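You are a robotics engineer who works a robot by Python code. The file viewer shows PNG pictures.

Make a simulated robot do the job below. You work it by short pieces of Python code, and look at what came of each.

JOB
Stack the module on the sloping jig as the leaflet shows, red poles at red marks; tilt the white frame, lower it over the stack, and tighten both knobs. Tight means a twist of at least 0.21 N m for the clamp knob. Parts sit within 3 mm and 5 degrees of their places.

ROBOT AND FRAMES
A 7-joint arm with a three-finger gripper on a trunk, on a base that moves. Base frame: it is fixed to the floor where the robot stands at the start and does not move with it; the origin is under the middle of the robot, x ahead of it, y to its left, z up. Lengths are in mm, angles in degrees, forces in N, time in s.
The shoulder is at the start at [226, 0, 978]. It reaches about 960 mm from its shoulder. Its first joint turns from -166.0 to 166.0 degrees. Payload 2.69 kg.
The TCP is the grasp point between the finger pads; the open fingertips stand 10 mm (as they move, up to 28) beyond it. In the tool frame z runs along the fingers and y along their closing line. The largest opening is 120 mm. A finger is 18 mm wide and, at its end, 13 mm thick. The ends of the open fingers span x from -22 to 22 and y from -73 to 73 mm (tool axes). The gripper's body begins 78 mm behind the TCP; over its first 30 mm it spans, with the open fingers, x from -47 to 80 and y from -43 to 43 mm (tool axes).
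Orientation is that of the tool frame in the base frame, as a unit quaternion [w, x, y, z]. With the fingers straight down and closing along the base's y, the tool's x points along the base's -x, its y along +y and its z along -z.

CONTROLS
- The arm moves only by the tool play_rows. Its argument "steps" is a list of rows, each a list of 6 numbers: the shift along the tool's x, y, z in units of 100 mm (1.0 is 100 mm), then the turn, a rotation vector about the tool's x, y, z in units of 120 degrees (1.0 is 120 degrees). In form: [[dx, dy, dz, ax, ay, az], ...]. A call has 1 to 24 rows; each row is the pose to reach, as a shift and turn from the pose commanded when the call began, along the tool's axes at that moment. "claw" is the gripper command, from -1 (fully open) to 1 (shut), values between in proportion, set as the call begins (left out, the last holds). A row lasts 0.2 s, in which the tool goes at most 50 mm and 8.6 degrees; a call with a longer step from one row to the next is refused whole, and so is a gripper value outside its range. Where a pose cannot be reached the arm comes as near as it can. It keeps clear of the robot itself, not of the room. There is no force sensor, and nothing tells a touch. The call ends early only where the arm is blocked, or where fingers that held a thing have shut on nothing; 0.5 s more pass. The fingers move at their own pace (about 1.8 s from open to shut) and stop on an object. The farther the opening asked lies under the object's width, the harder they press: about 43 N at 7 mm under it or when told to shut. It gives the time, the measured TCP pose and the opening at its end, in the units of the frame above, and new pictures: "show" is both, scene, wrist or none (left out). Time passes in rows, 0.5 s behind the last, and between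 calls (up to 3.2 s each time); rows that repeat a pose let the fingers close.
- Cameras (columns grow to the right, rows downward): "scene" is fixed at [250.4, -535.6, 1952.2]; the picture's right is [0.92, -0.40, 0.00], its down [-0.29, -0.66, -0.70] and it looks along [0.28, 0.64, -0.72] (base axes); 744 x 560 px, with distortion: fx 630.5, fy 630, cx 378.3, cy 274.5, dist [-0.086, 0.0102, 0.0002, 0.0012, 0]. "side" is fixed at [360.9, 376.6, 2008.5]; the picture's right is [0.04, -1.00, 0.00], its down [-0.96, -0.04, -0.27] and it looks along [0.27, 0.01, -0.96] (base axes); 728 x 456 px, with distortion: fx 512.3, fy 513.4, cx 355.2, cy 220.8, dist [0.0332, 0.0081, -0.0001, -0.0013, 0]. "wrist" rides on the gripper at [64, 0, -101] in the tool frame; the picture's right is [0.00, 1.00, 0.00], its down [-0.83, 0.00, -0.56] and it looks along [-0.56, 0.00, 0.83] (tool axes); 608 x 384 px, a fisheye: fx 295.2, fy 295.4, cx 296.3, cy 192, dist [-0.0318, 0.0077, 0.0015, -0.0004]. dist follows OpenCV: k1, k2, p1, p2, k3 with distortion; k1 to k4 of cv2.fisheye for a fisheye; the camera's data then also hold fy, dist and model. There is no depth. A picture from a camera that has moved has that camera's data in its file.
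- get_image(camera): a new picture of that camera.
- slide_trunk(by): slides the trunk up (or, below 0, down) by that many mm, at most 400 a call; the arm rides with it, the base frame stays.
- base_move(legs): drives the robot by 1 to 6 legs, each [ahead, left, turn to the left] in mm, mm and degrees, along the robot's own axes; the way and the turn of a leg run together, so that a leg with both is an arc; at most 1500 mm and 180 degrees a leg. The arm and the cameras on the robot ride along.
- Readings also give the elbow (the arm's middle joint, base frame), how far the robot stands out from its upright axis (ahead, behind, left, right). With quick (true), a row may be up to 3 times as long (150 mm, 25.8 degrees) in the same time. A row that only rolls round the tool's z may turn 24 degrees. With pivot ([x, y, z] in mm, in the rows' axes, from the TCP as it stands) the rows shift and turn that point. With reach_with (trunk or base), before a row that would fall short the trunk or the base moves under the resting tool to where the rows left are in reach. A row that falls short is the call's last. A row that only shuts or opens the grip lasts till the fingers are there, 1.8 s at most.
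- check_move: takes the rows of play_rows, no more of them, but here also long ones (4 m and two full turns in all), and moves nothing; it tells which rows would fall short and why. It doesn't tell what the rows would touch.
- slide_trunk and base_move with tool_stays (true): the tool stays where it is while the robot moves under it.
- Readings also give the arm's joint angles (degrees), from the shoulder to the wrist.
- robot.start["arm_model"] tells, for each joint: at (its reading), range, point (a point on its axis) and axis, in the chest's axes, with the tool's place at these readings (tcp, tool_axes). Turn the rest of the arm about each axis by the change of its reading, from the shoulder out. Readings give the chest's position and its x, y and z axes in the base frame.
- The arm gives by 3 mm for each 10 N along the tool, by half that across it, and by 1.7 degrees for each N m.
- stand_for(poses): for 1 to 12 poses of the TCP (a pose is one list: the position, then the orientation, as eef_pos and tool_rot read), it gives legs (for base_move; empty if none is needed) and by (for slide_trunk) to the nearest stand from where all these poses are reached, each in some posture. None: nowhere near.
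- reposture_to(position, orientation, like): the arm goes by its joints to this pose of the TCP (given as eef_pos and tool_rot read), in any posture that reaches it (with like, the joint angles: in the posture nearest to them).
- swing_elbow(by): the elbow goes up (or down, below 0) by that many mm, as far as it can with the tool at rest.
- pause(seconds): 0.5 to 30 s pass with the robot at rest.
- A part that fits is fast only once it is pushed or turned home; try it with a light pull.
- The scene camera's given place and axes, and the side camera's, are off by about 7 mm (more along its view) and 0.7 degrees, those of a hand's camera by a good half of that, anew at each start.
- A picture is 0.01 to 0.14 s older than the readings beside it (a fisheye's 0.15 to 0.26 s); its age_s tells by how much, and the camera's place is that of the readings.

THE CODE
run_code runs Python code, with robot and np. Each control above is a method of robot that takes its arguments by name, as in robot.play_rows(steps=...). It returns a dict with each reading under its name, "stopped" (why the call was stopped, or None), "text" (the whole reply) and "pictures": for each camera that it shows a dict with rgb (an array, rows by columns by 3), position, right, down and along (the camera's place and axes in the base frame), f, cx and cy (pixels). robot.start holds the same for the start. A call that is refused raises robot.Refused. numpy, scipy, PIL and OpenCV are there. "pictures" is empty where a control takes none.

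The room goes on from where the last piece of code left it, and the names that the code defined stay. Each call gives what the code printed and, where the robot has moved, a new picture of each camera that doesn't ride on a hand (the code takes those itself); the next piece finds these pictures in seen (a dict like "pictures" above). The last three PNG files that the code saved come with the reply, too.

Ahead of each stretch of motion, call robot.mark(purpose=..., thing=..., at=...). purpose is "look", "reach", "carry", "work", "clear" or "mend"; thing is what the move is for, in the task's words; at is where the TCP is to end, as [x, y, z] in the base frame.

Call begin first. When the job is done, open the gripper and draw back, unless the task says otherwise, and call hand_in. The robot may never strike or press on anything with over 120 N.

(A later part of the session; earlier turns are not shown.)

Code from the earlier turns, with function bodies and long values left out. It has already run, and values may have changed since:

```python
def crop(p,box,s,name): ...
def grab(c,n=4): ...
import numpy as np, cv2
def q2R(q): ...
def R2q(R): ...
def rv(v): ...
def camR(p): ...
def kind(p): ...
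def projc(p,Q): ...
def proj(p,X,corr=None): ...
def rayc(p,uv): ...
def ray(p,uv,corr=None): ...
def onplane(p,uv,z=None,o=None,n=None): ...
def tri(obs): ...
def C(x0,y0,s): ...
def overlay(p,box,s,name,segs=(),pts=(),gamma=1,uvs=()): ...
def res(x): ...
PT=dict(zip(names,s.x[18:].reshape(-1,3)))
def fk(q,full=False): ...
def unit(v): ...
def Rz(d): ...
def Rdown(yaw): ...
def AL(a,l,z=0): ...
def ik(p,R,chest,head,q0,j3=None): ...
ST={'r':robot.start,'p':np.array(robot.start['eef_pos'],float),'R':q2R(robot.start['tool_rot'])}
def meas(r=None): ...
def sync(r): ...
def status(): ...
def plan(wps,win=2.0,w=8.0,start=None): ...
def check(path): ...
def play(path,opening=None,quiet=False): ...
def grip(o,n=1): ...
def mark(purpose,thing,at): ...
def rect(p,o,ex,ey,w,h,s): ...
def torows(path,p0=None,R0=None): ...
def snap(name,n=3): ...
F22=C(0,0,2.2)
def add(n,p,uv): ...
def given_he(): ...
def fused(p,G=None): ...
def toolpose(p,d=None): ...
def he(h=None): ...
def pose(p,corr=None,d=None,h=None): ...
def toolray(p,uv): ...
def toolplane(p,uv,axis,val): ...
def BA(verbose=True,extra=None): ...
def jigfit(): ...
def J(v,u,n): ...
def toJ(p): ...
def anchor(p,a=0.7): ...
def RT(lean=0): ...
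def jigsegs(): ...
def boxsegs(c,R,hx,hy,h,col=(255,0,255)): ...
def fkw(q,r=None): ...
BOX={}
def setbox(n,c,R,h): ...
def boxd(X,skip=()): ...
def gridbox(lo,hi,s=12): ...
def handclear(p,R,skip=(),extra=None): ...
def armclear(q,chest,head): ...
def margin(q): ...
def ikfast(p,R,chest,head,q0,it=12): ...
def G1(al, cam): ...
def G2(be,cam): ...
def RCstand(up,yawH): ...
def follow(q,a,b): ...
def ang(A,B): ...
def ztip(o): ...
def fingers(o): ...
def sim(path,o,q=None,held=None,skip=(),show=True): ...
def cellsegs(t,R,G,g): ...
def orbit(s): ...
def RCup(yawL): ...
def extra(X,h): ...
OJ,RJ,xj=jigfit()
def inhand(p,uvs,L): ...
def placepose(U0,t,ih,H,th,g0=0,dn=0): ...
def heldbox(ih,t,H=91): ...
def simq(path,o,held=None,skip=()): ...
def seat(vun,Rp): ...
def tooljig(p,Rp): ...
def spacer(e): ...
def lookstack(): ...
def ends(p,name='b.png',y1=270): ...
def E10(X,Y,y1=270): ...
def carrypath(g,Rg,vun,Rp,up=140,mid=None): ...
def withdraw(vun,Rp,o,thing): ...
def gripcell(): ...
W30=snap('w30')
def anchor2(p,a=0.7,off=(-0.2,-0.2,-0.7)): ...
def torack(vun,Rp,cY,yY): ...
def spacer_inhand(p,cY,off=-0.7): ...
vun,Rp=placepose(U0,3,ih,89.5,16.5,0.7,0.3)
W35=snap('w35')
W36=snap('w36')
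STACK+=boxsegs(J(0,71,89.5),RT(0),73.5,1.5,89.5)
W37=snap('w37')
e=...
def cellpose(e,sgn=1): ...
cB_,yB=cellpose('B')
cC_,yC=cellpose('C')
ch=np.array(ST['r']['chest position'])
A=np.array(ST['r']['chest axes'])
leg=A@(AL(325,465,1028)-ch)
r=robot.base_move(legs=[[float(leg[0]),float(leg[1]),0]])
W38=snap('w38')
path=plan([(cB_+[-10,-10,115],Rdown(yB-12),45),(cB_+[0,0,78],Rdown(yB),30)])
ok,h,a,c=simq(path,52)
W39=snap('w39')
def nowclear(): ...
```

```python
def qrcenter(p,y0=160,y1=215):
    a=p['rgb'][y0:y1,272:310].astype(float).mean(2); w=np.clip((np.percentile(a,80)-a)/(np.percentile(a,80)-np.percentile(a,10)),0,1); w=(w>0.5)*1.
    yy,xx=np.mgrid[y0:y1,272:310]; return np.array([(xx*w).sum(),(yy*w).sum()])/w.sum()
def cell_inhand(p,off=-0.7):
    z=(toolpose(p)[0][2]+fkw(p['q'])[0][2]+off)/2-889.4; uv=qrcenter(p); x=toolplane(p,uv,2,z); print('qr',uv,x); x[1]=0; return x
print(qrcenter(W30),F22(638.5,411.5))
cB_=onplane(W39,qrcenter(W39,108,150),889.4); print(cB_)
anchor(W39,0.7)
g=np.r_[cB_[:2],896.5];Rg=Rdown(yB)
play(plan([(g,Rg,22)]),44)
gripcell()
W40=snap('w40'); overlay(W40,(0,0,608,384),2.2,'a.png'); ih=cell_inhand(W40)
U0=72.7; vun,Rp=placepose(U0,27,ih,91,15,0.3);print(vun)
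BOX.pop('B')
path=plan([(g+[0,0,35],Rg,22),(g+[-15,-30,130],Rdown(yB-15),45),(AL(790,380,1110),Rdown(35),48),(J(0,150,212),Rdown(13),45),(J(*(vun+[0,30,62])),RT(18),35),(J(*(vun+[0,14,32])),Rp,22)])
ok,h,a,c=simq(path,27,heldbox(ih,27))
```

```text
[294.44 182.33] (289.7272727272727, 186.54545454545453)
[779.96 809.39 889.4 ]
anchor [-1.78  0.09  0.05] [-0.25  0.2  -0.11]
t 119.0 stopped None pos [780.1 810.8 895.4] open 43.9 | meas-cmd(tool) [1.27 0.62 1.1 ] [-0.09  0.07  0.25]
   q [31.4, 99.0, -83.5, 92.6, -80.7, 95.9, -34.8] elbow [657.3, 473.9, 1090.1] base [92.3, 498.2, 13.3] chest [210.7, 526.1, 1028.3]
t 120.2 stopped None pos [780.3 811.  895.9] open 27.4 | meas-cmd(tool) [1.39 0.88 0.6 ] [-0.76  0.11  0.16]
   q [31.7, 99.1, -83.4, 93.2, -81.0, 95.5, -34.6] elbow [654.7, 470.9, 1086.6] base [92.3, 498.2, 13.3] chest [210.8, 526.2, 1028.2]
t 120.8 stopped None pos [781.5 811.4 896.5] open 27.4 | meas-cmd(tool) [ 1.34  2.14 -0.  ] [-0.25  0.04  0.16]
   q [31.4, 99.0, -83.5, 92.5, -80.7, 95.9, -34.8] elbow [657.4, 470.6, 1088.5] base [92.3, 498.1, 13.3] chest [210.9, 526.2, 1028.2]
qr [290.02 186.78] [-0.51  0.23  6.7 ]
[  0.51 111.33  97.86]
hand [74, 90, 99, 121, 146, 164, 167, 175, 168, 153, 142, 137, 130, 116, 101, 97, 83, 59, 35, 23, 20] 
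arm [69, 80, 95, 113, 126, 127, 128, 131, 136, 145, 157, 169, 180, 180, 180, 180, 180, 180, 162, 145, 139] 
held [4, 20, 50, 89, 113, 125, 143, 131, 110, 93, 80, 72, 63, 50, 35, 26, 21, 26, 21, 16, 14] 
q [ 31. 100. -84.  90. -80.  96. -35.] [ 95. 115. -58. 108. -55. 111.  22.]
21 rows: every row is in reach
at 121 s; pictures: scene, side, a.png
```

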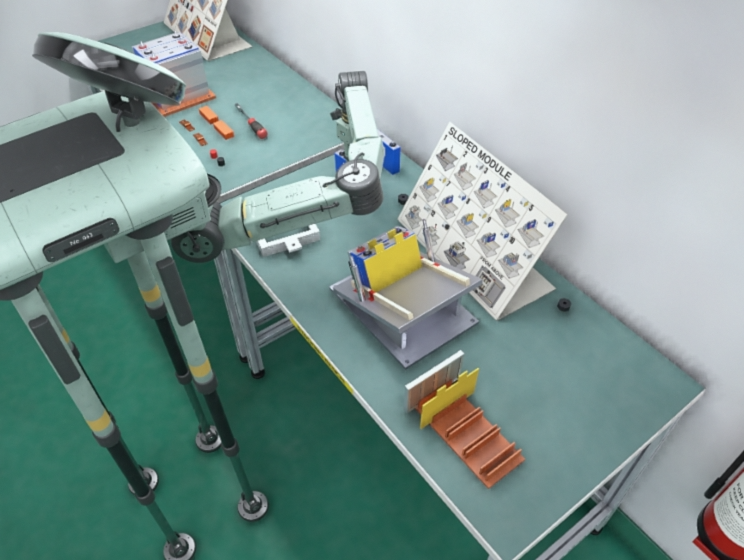

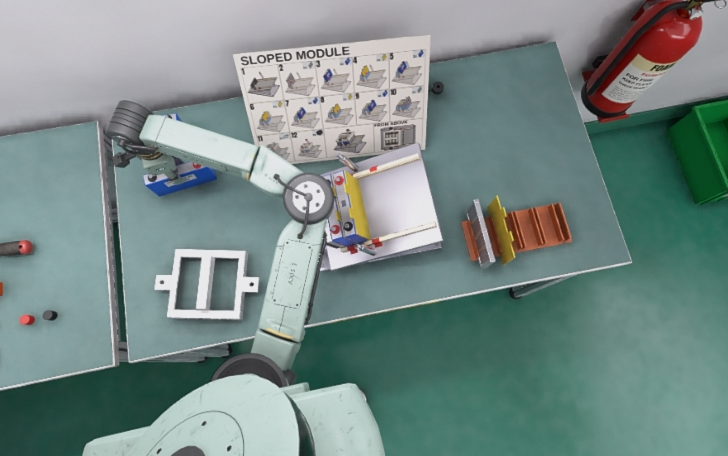

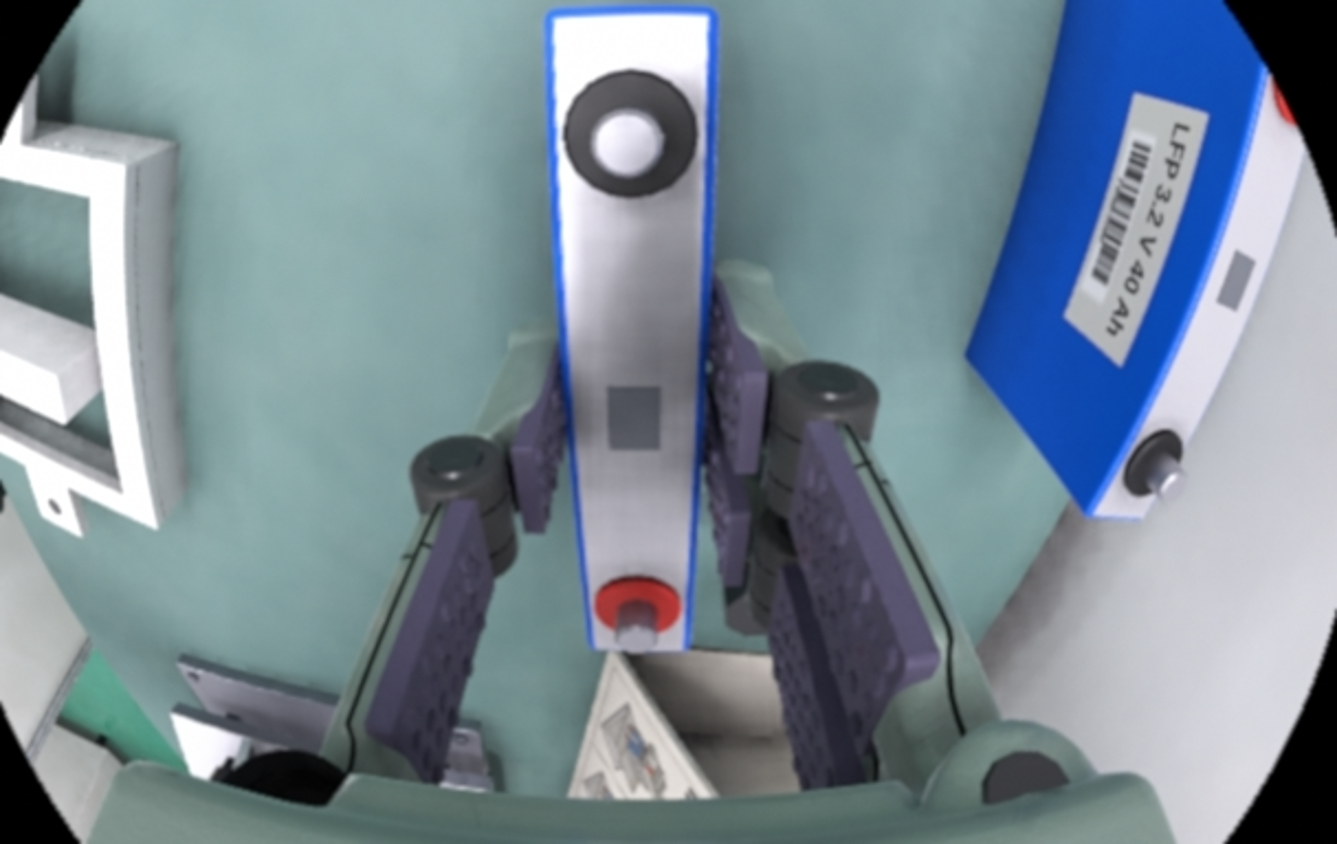

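```python
mark('carry','cell',J(*vun))
play(path)
W41=snap('w41'); tooljig(W41,Rp); print(toJ(ST['p']),nowclear())
overlay(W41,(0,0,608,384),2.2,'a.png',jigsegs()+STACK[-12:]); ends(W41)
```

```text
t 125.5 stopped None pos [ 707.8  365.6 1012.3] open 27.4 | meas-cmd(tool) [ 1.03 -1.89  1.45] [ 0.39  0.05 -0.05]
   q [94.8, 109.4, -69.9, 108.5, -70.3, 103.5, 18.8] elbow [389.4, 223.8, 1159.1] base [92.3, 498.1, 13.3] chest [211.4, 527.1, 1028.0]
tool in jig [  1.11 123.33 128.26] [ 0.34  0.1  -0.05] fk [ -0.12 122.98 127.44] [ 0.32  0.04 -0.06]
[  0.51 125.33 129.86] (138, 'stack')
at 125 s; pictures: scene, side, a.png, b.png
```

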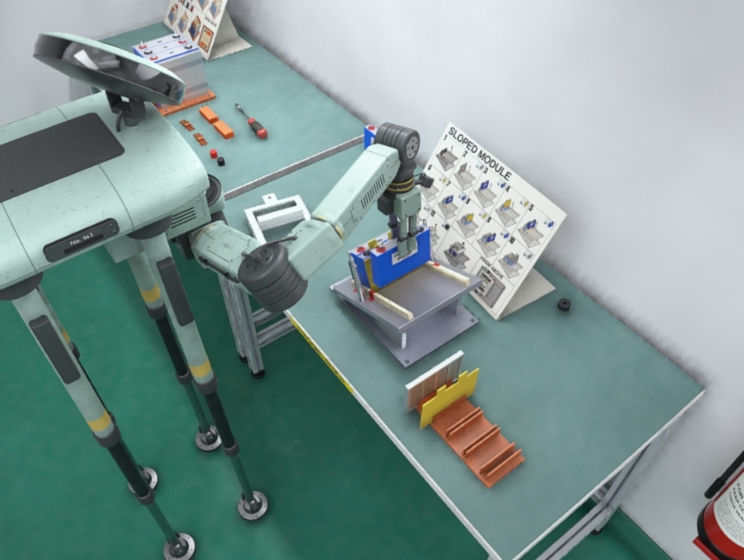

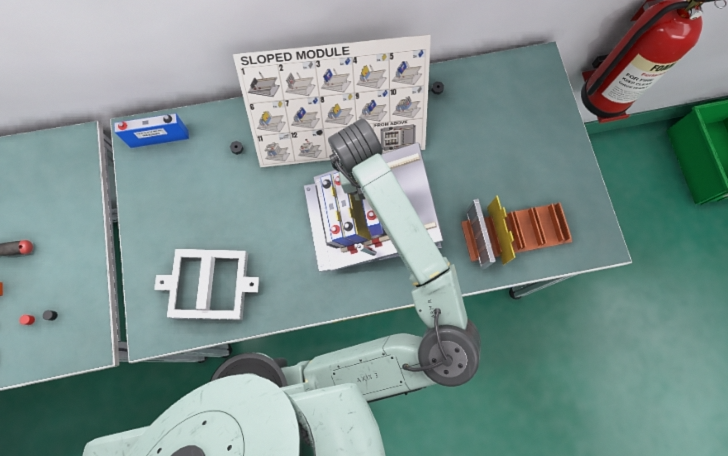

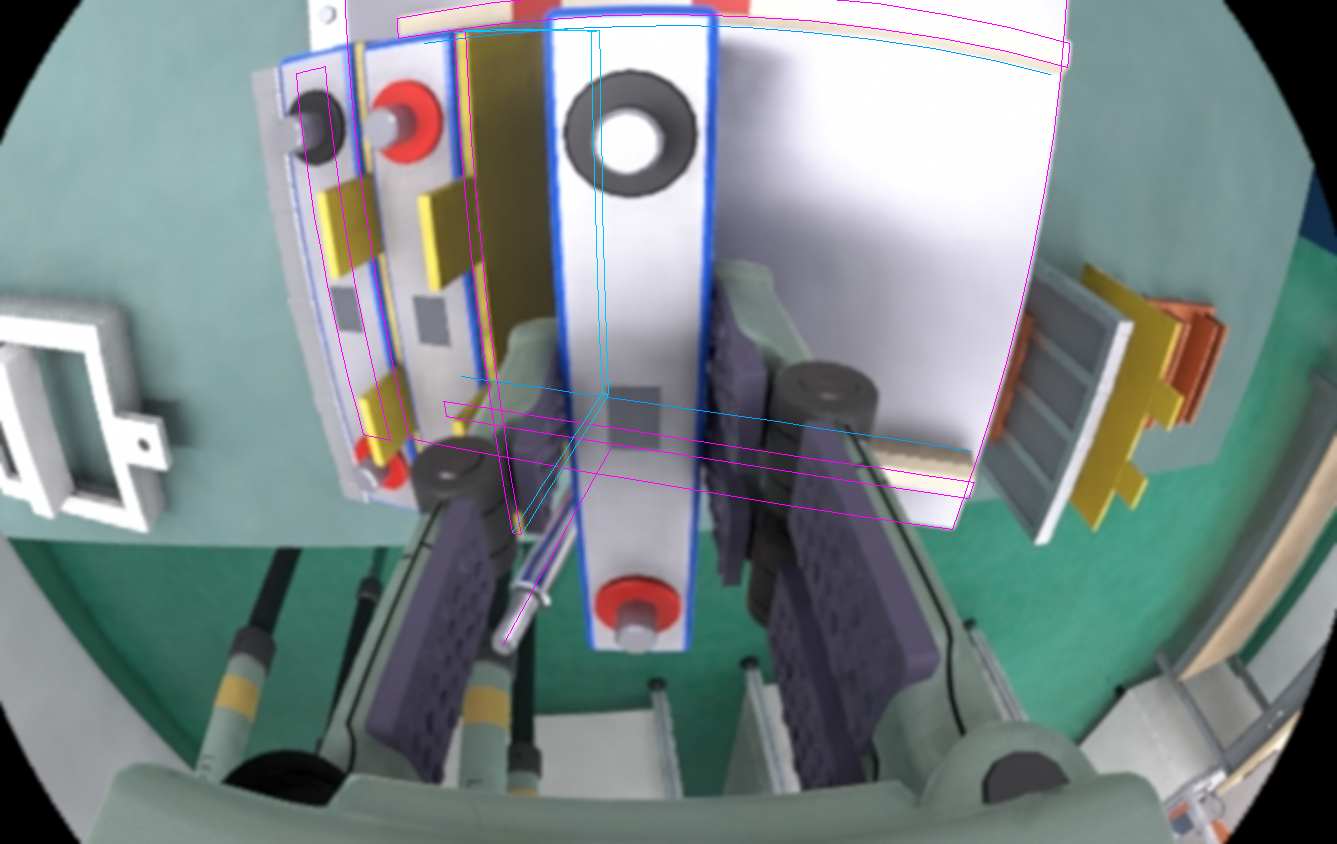

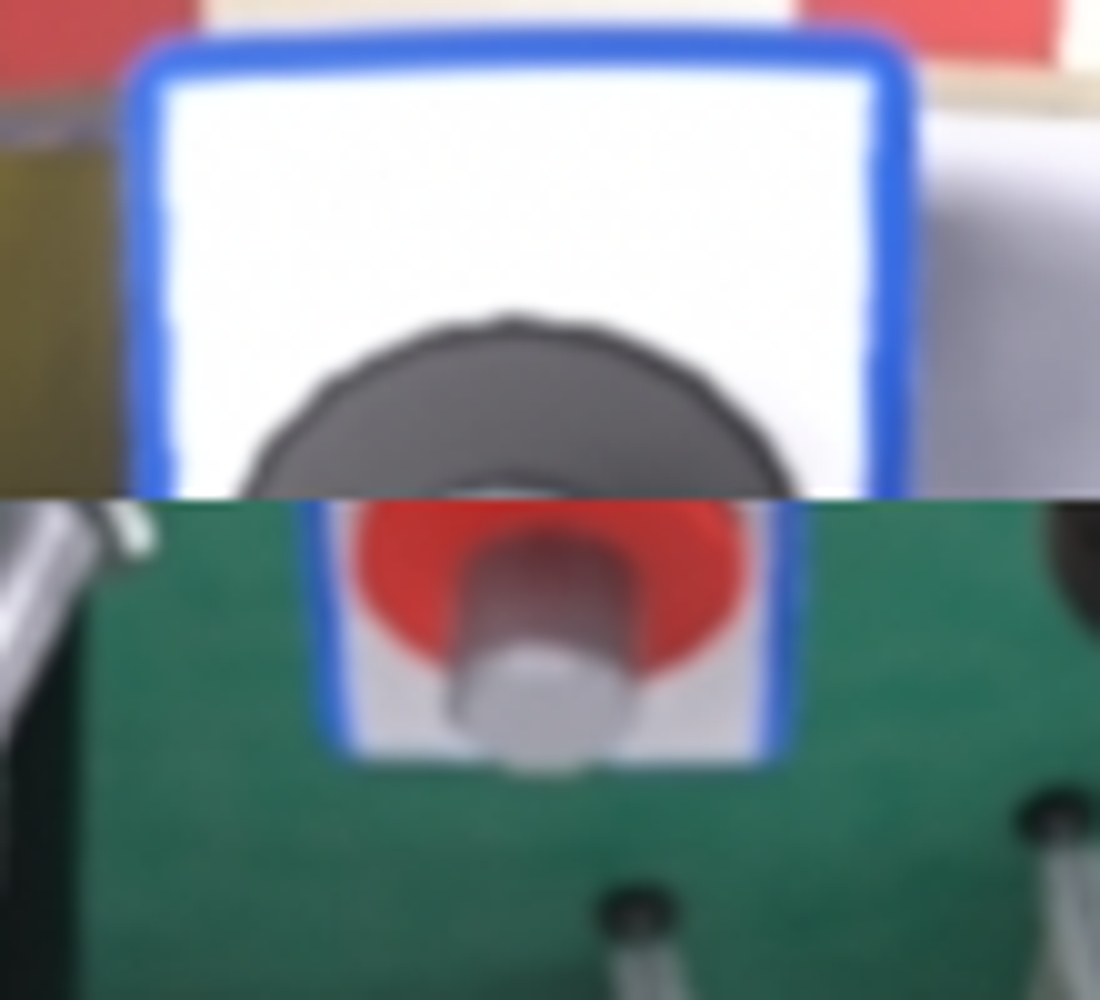

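```python
ih=inhand(W41,[E10(118,34),E10(918,24),E10(322,768),E10(790,768)],147.5); xq=toolplane(W41,F22(634.5,418),2,ih[2]+0.5); print(ih,xq)
t,R=toolpose(W41); S=boxsegs(t+R@xq,R,73.7,13.5,91)
SC5=grab('scene');SD5=grab('side')
overlay(SC5,(345,215,445,305),12,'a.png',S); overlay(SD5,(325,180,400,270),12,'b.png',S)
```

```text
[[ 73.   -13.71   4.91]
 [ 72.96  12.67   4.91]
 [-74.58 -14.31   4.91]
 [-74.46  12.86   4.91]]
[-0.77 -0.62  4.91] [-1.03 -0.64  5.41]
at 125 s; pictures: a.png, b.png
```

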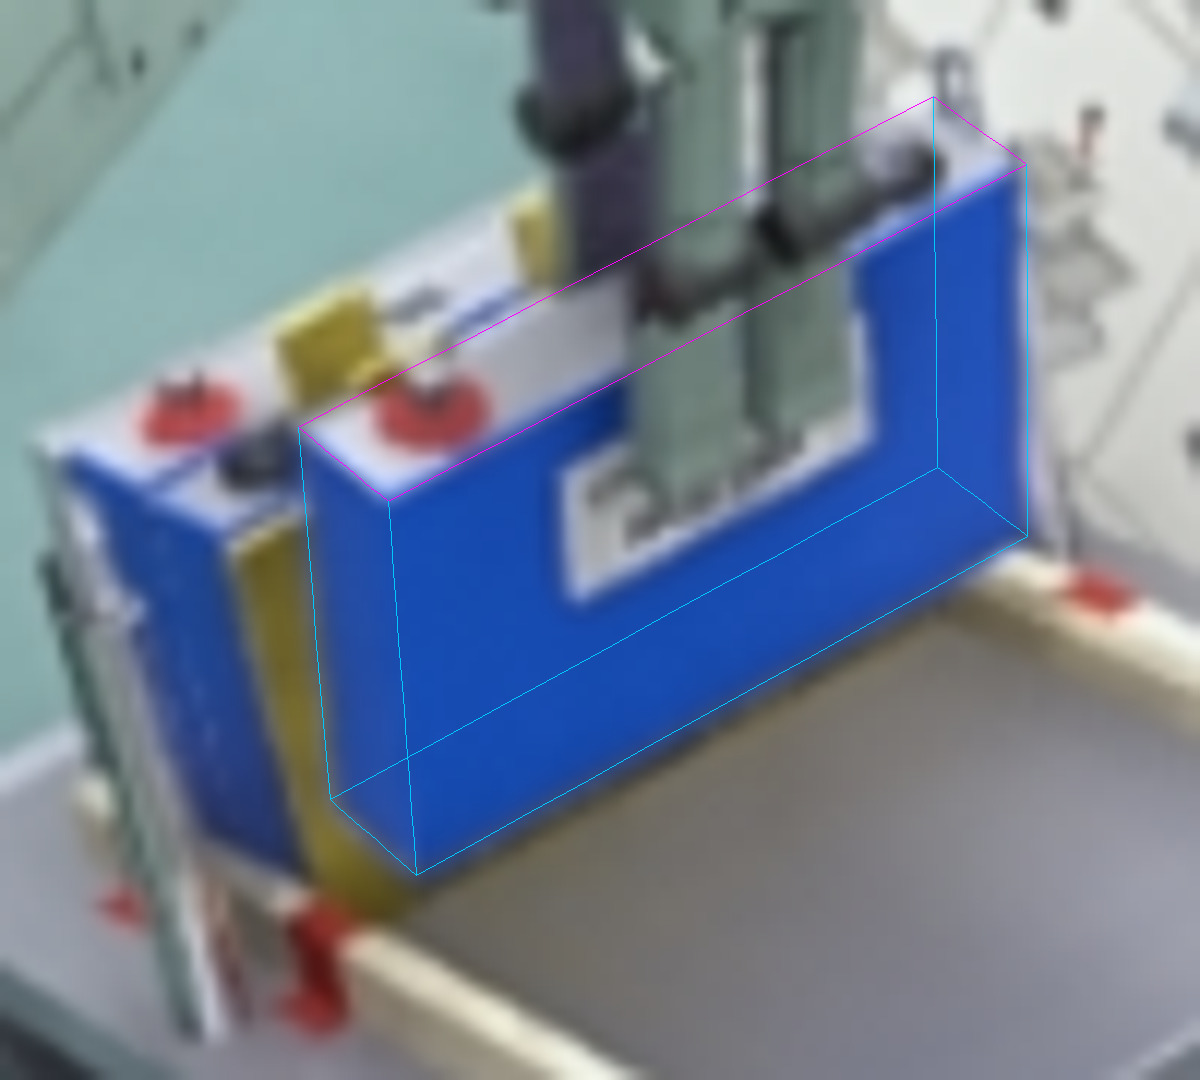

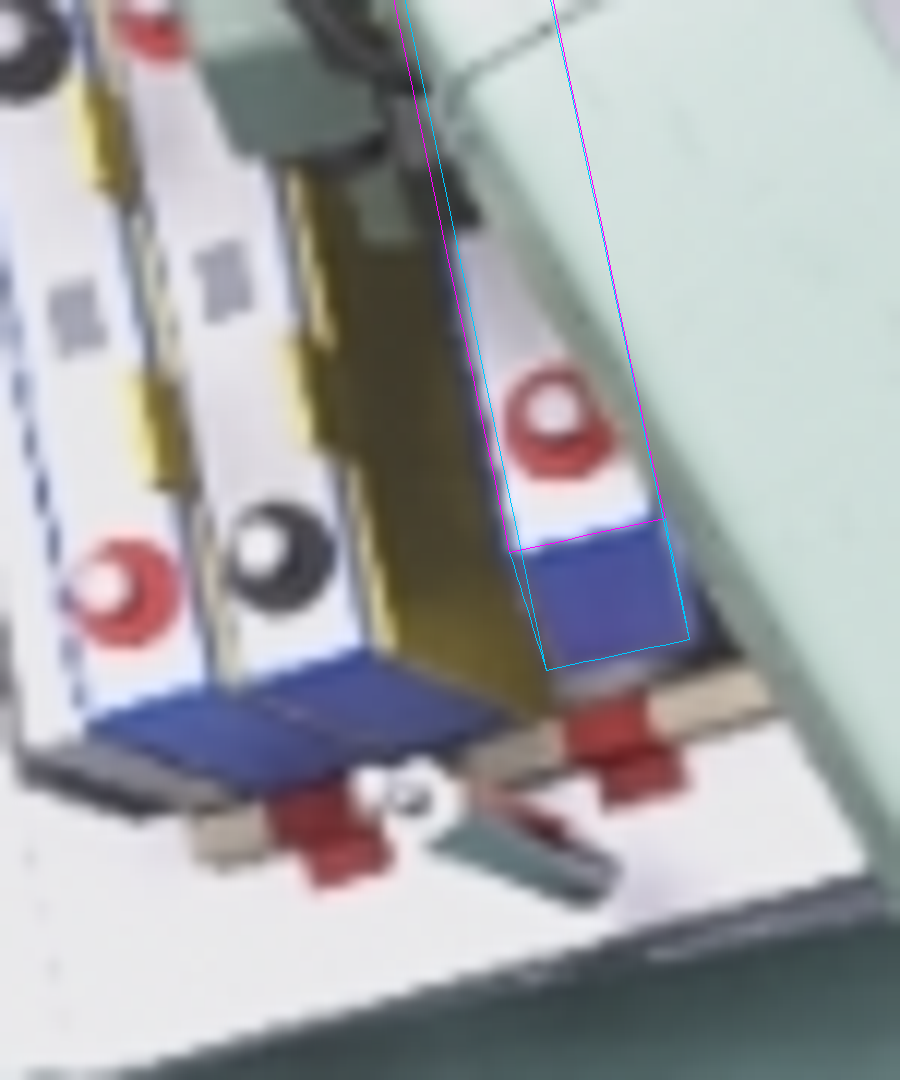

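```python
anchor(W41,0.6)
vun,_=placepose(U0,27,np.array([-1,0,6.0]),91,15,0.6); Rp=RT(16.3)
seat(vun,Rp)
W42=snap('w42'); tooljig(W42,Rp); print(vun)
overlay(W42,(0,0,608,384),2.2,'a.png',jigsegs()+STACK[-12:])
S=boxsegs(J(0,86.2,91),RT(0),73.5,13.5,91); overlay(grab('scene'),(345,215,445,305),12,'b.png',S)
```

```text
anchor [ 0.29  1.39 -2.21] [ 0.35 -0.01  0.06]
t 126.9 stopped None pos [708.3 366.  979.6] open 27.4 | meas-cmd(tool) [ 1.12 -0.1  -1.68] [-0.23  0.13 -0.16]
   q [95.0, 106.9, -72.8, 110.9, -72.7, 100.9, 19.6] elbow [389.2, 215.7, 1144.1] base [92.3, 498.2, 13.3] chest [211.1, 527.2, 1028.1]
tool in jig [  2.12 111.11  98.4 ] [-0.3  0.1 -0.1] fk [  1.57 110.75  96.93] [-0.33  0.09 -0.12]
[  1.   111.45  97.19]
at 127 s; pictures: scene, side, a.png, b.png
```

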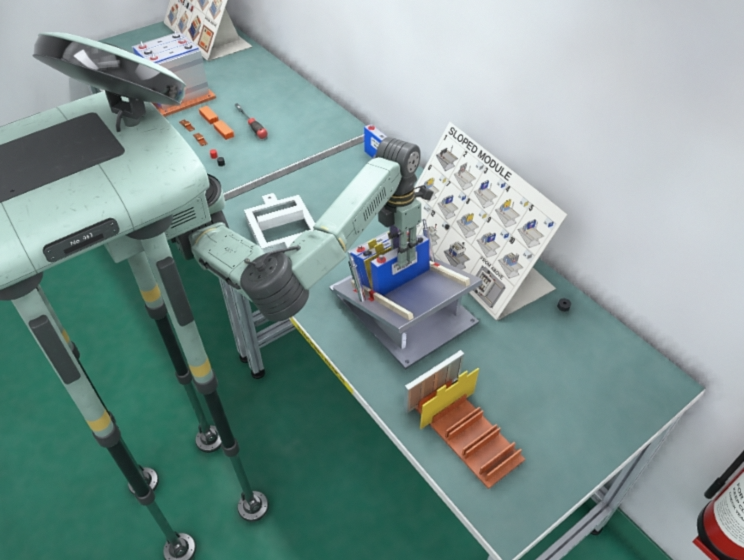

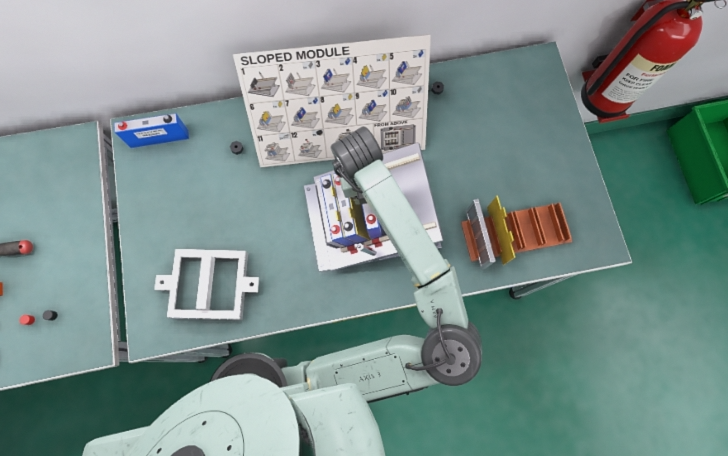

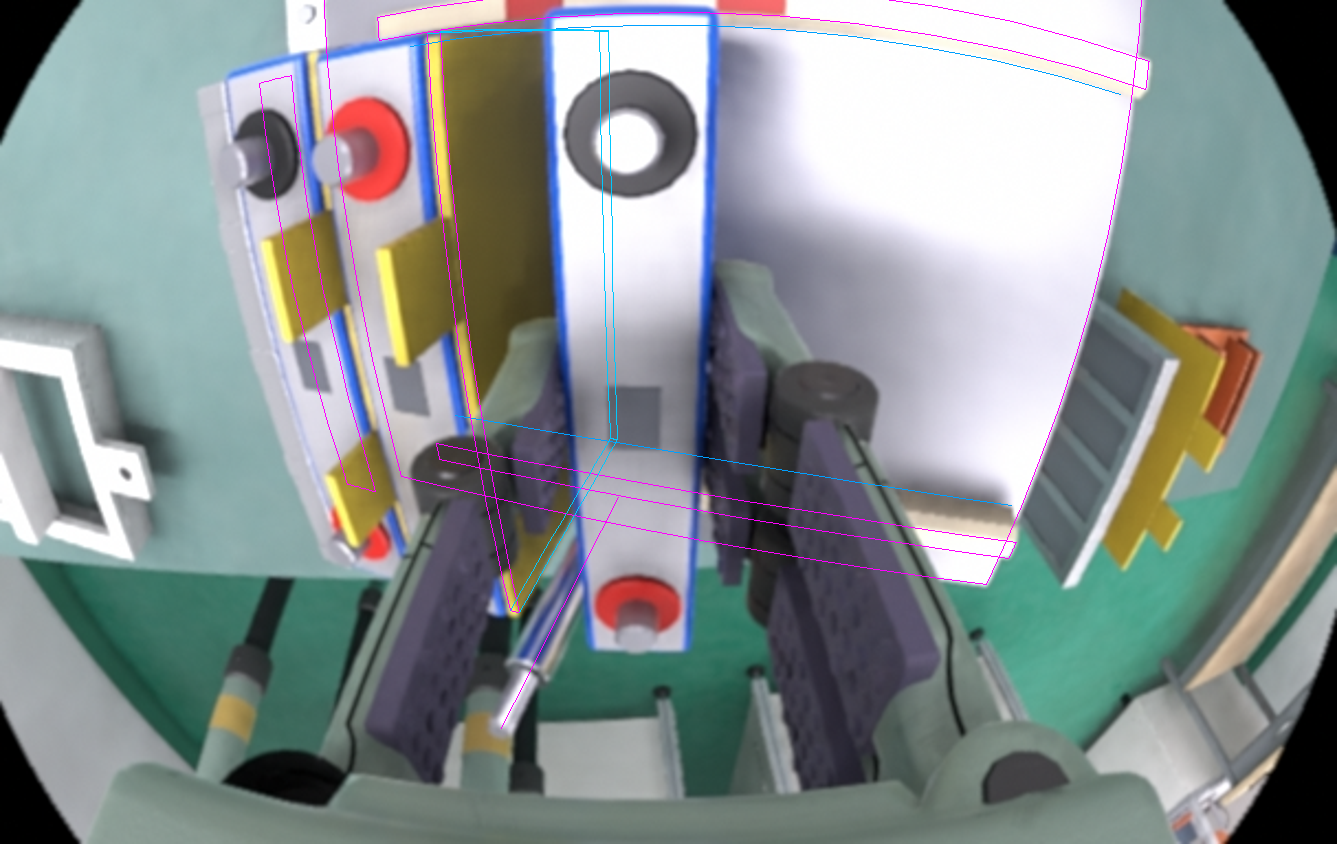

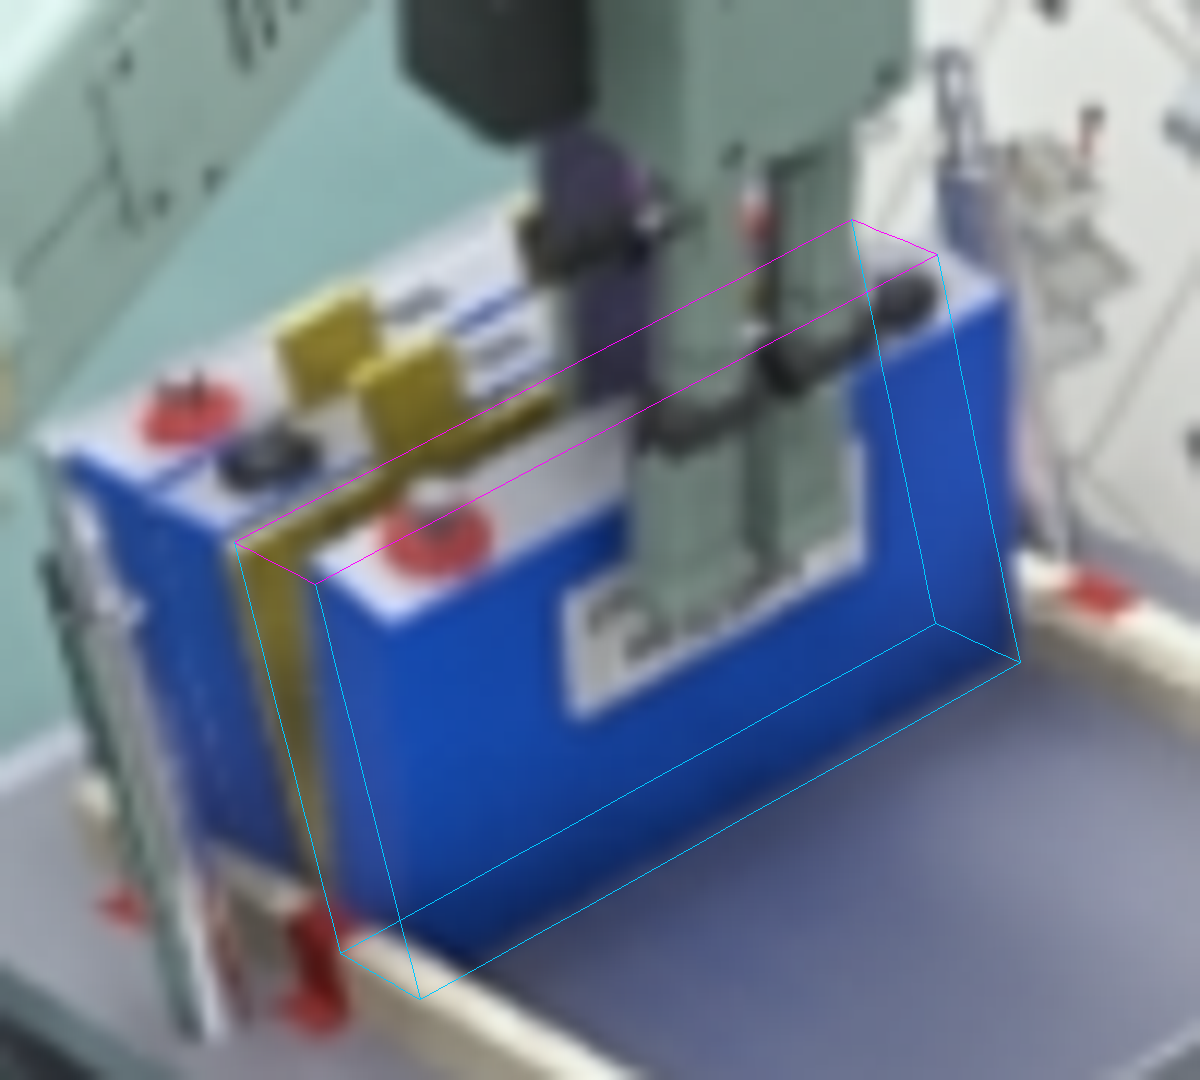

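```python
cY,yY=spacer('Y1');print(cY,yY)
setbox('stack',J(0,50,55),RJ,[74,50,55])
path=torack(vun,Rp,cY,yY)
ok,h,a,c=simq(path,33); assert ok and a>30
mark('clear','cell',J(*(vun+[0,12,55])))
grip(33)
mark('reach','spacer',cY+[0,0,7])
play(path)
W43=snap('w43'); overlay(W43,(0,0,608,384),2.2,'a.png',boxsegs(cY,Rdown(yY),73.5,1.6,90))
STACK+=boxsegs(J(0,86.2,91),RT(0),73.5,13.5,91)
def lookstack(S):
    overlay(grab('scene'),(335,205,455,325),9,'b.png',S);overlay(grab('side'),(295,150,415,280),8,'c.png',S)
lookstack(STACK[-12:])
```

```text
[672.61  47.18 893.63] 13.02313453589088
hand [-25, -23, -14, -5, 9, 25, 65, 82, 79, 73, 84, 69, 51, 34, 27] 
arm [94, 100, 108, 121, 138, 152, 170, 180, 180, 180, 180, 180, 179, 159, 151] 
held [] 
q [ 95. 105. -84.  63. -79. 101. -34.] [101. 111. -69. 111. -68. 107.  20.]
15 rows: every row is in reach
t 127.5 stopped None pos [708.  366.7 978.1] open 33.0 | meas-cmd(tool) [ 0.98 -0.97 -0.25] [-0.22  0.02 -0.17]
   q [95.0, 106.8, -72.9, 111.0, -72.7, 100.8, 19.7] elbow [389.2, 215.7, 1144.1] base [92.3, 498.2, 13.3] chest [211.0, 527.4, 1028.1]
t 131.0 stopped None pos [671.2  46.3 962.9] open 32.9 | meas-cmd(tool) [-1.57  0.54  2.73] [ 0.01 -0.11 -0.08]
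   q [101.2, 102.9, -81.6, 65.5, -81.6, 102.9, -33.6] elbow [358.3, 203.1, 1114.3] base [92.3, 498.2, 13.3] chest [211.3, 526.7, 1028.7]
at 131 s; pictures: scene, side, a.png, b.png, c.png
```

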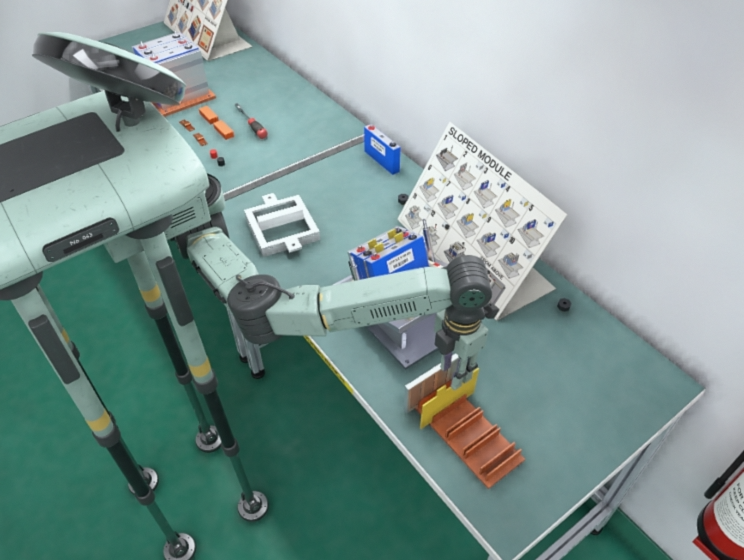

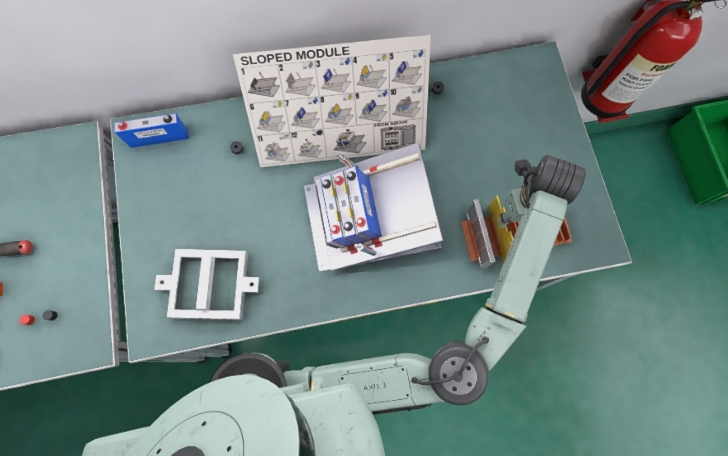

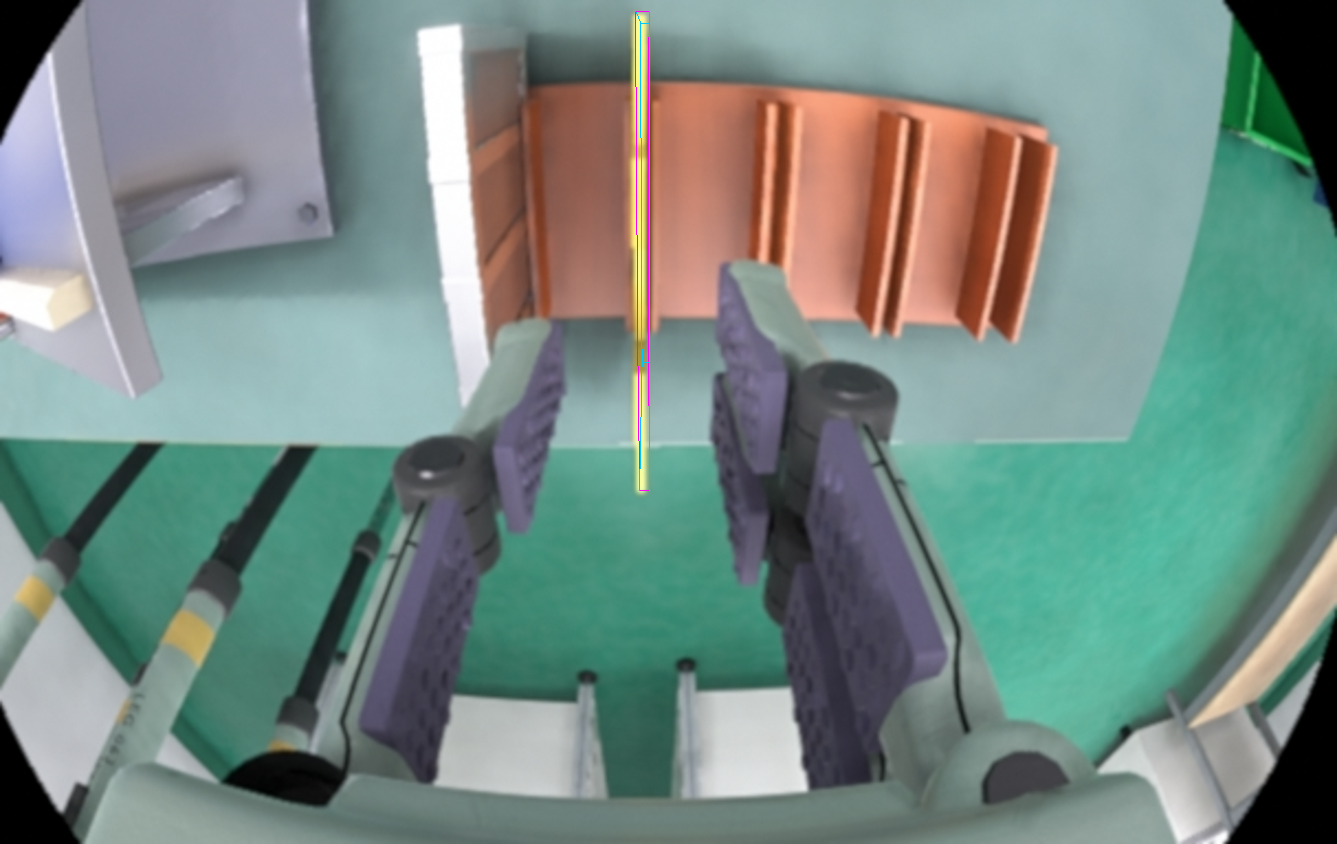

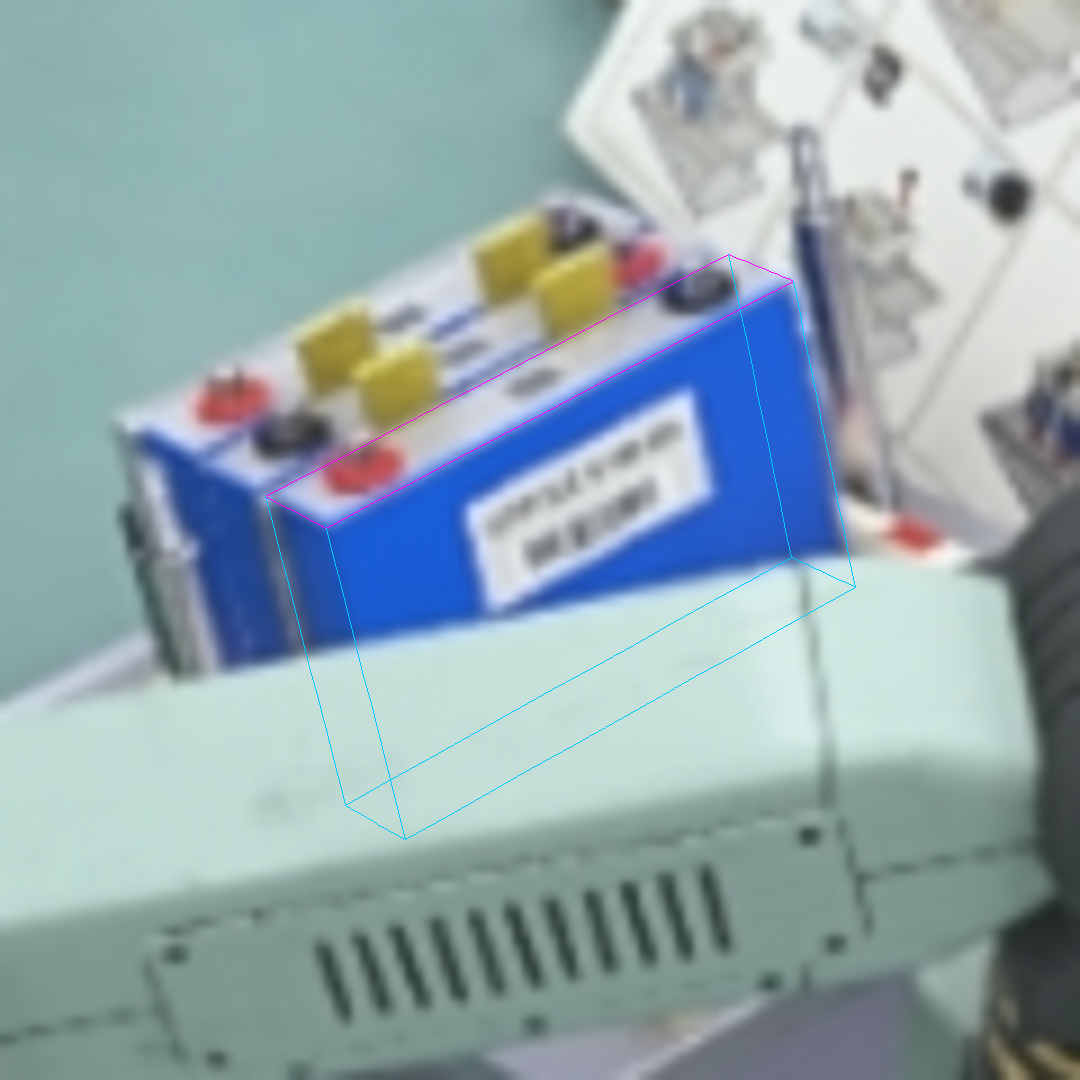

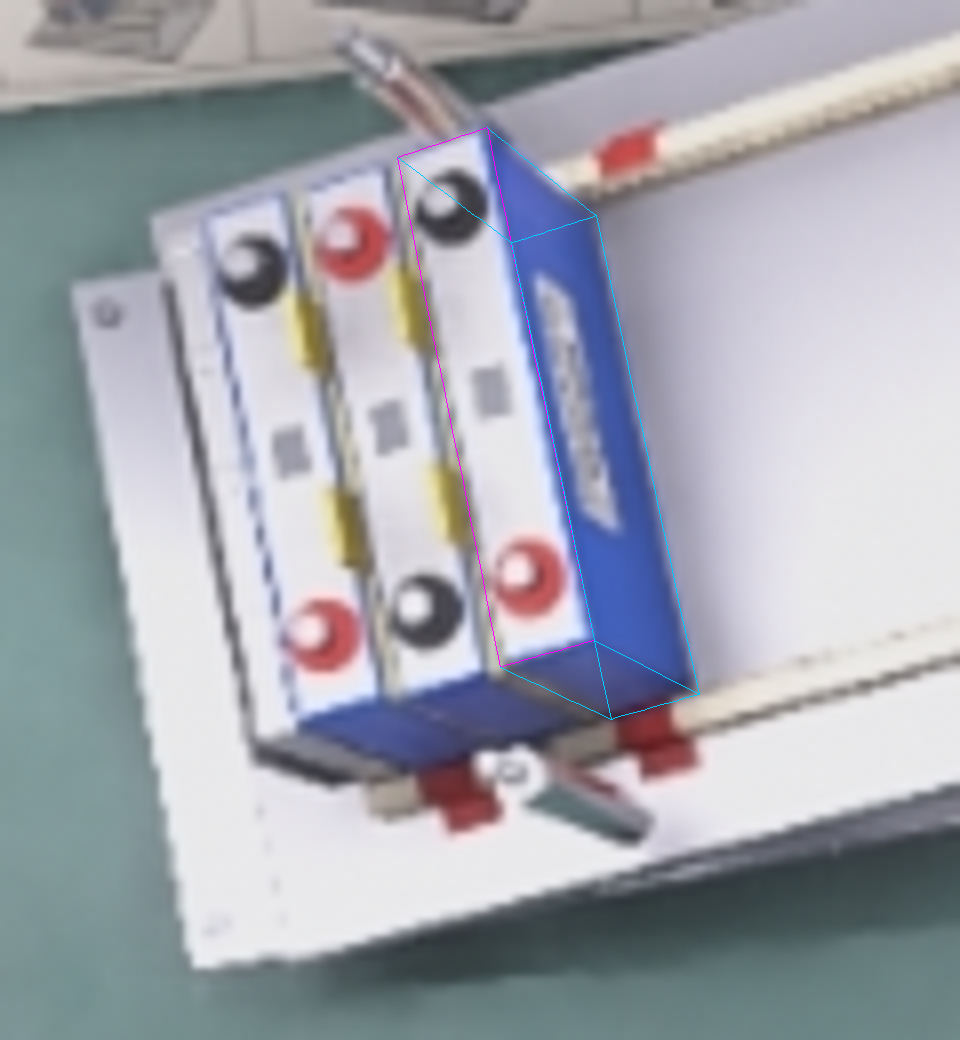

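```python
anchor2(W43,0.8,off=(0.2,-0.2,-0.2))
g=cY+[0,0,7];Rg=Rdown(yY)
play(plan([(g,Rg,25)]),22)
r=grip(0); assert 2<r['opening']<4
W44=snap('w44'); ih=spacer_inhand(W44,cY,-0.2); crop(W44,(0,0,608,384),2.2,'b.png'); assert abs(ih[0])<3
U0=99.8; vun,Rp=placepose(U0,3,ih,89.5,16.5,0.7,0.3);print(vun)
BOX.pop('Y1')
path=carrypath(g,Rg,vun,Rp,150)
ok,h,a,c=simq(path,3,heldbox(ih,3),skip=('rack',))
assert ok and h>18 and a>30 and min(c[2:])>=10
mark('carry','spacer',J(*vun))
play(path)
W45=snap('w45'); tooljig(W45,Rp); print(toJ(ST['p']))
overlay(W45,(0,0,608,384),2.2,'a.png',jigsegs()+STACK[-12:])
```

```text
anchor [-1.24 -0.52 -2.31]
t 132.3 stopped None pos [675.8  48.2 901. ] open 21.7 | meas-cmd(tool) [ 3.34 -0.28 -0.37] [ 0.01 -0.11 -0.19]
   q [102.3, 98.2, -84.5, 69.5, -84.2, 98.1, -31.8] elbow [352.8, 193.6, 1082.2] base [92.3, 498.2, 13.3] chest [211.3, 526.7, 1028.7]
t 133.5 stopped None pos [675.8  48.1 901. ] open 3.2 | meas-cmd(tool) [ 3.31 -0.18 -0.37] [-0.11 -0.01 -0.08]
   q [102.4, 98.3, -84.5, 69.6, -84.2, 98.1, -31.8] elbow [352.8, 193.6, 1082.2] base [92.3, 498.2, 13.3] chest [211.4, 526.7, 1028.7]
row 294.49399563318775 x -2.9937579739716966 z 7.8111826277853424
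[  2.99 129.58  94.03]
hand [30, 30, 44, 81, 115, 132, 121, 113, 112, 106, 79, 45, 28, 22] 
arm [116, 133, 165, 180, 180, 180, 180, 180, 180, 180, 173, 149, 136, 132] 
held [7, 25, 43, 43, 54, 62, 70, 61, 34, 26, 23, 18, 15, 13] 
q [ 95.  99. -85.  59. -83.  98. -36.] [103. 115. -72. 105. -68. 108.  15.]
14 rows: every row is in reach
t 136.6 stopped None pos [ 716.4  346.8 1017.5] open 3.2 | meas-cmd(tool) [ 2.68  0.16 -0.57] [ 0.18 -0.15 -0.05]
   q [95.1, 110.9, -71.6, 104.3, -69.1, 102.6, 14.5] elbow [388.1, 225.7, 1167.2] base [92.3, 498.2, 13.3] chest [211.6, 526.5, 1027.7]
tool in jig [  5.16 144.   126.3 ] [ 0.18 -0.08 -0.01] fk [  4.8  143.38 125.7 ] [ 0.1  -0.06 -0.06]
[  2.99 143.58 126.03]
at 137 s; pictures: scene, side, b.png, a.png
```

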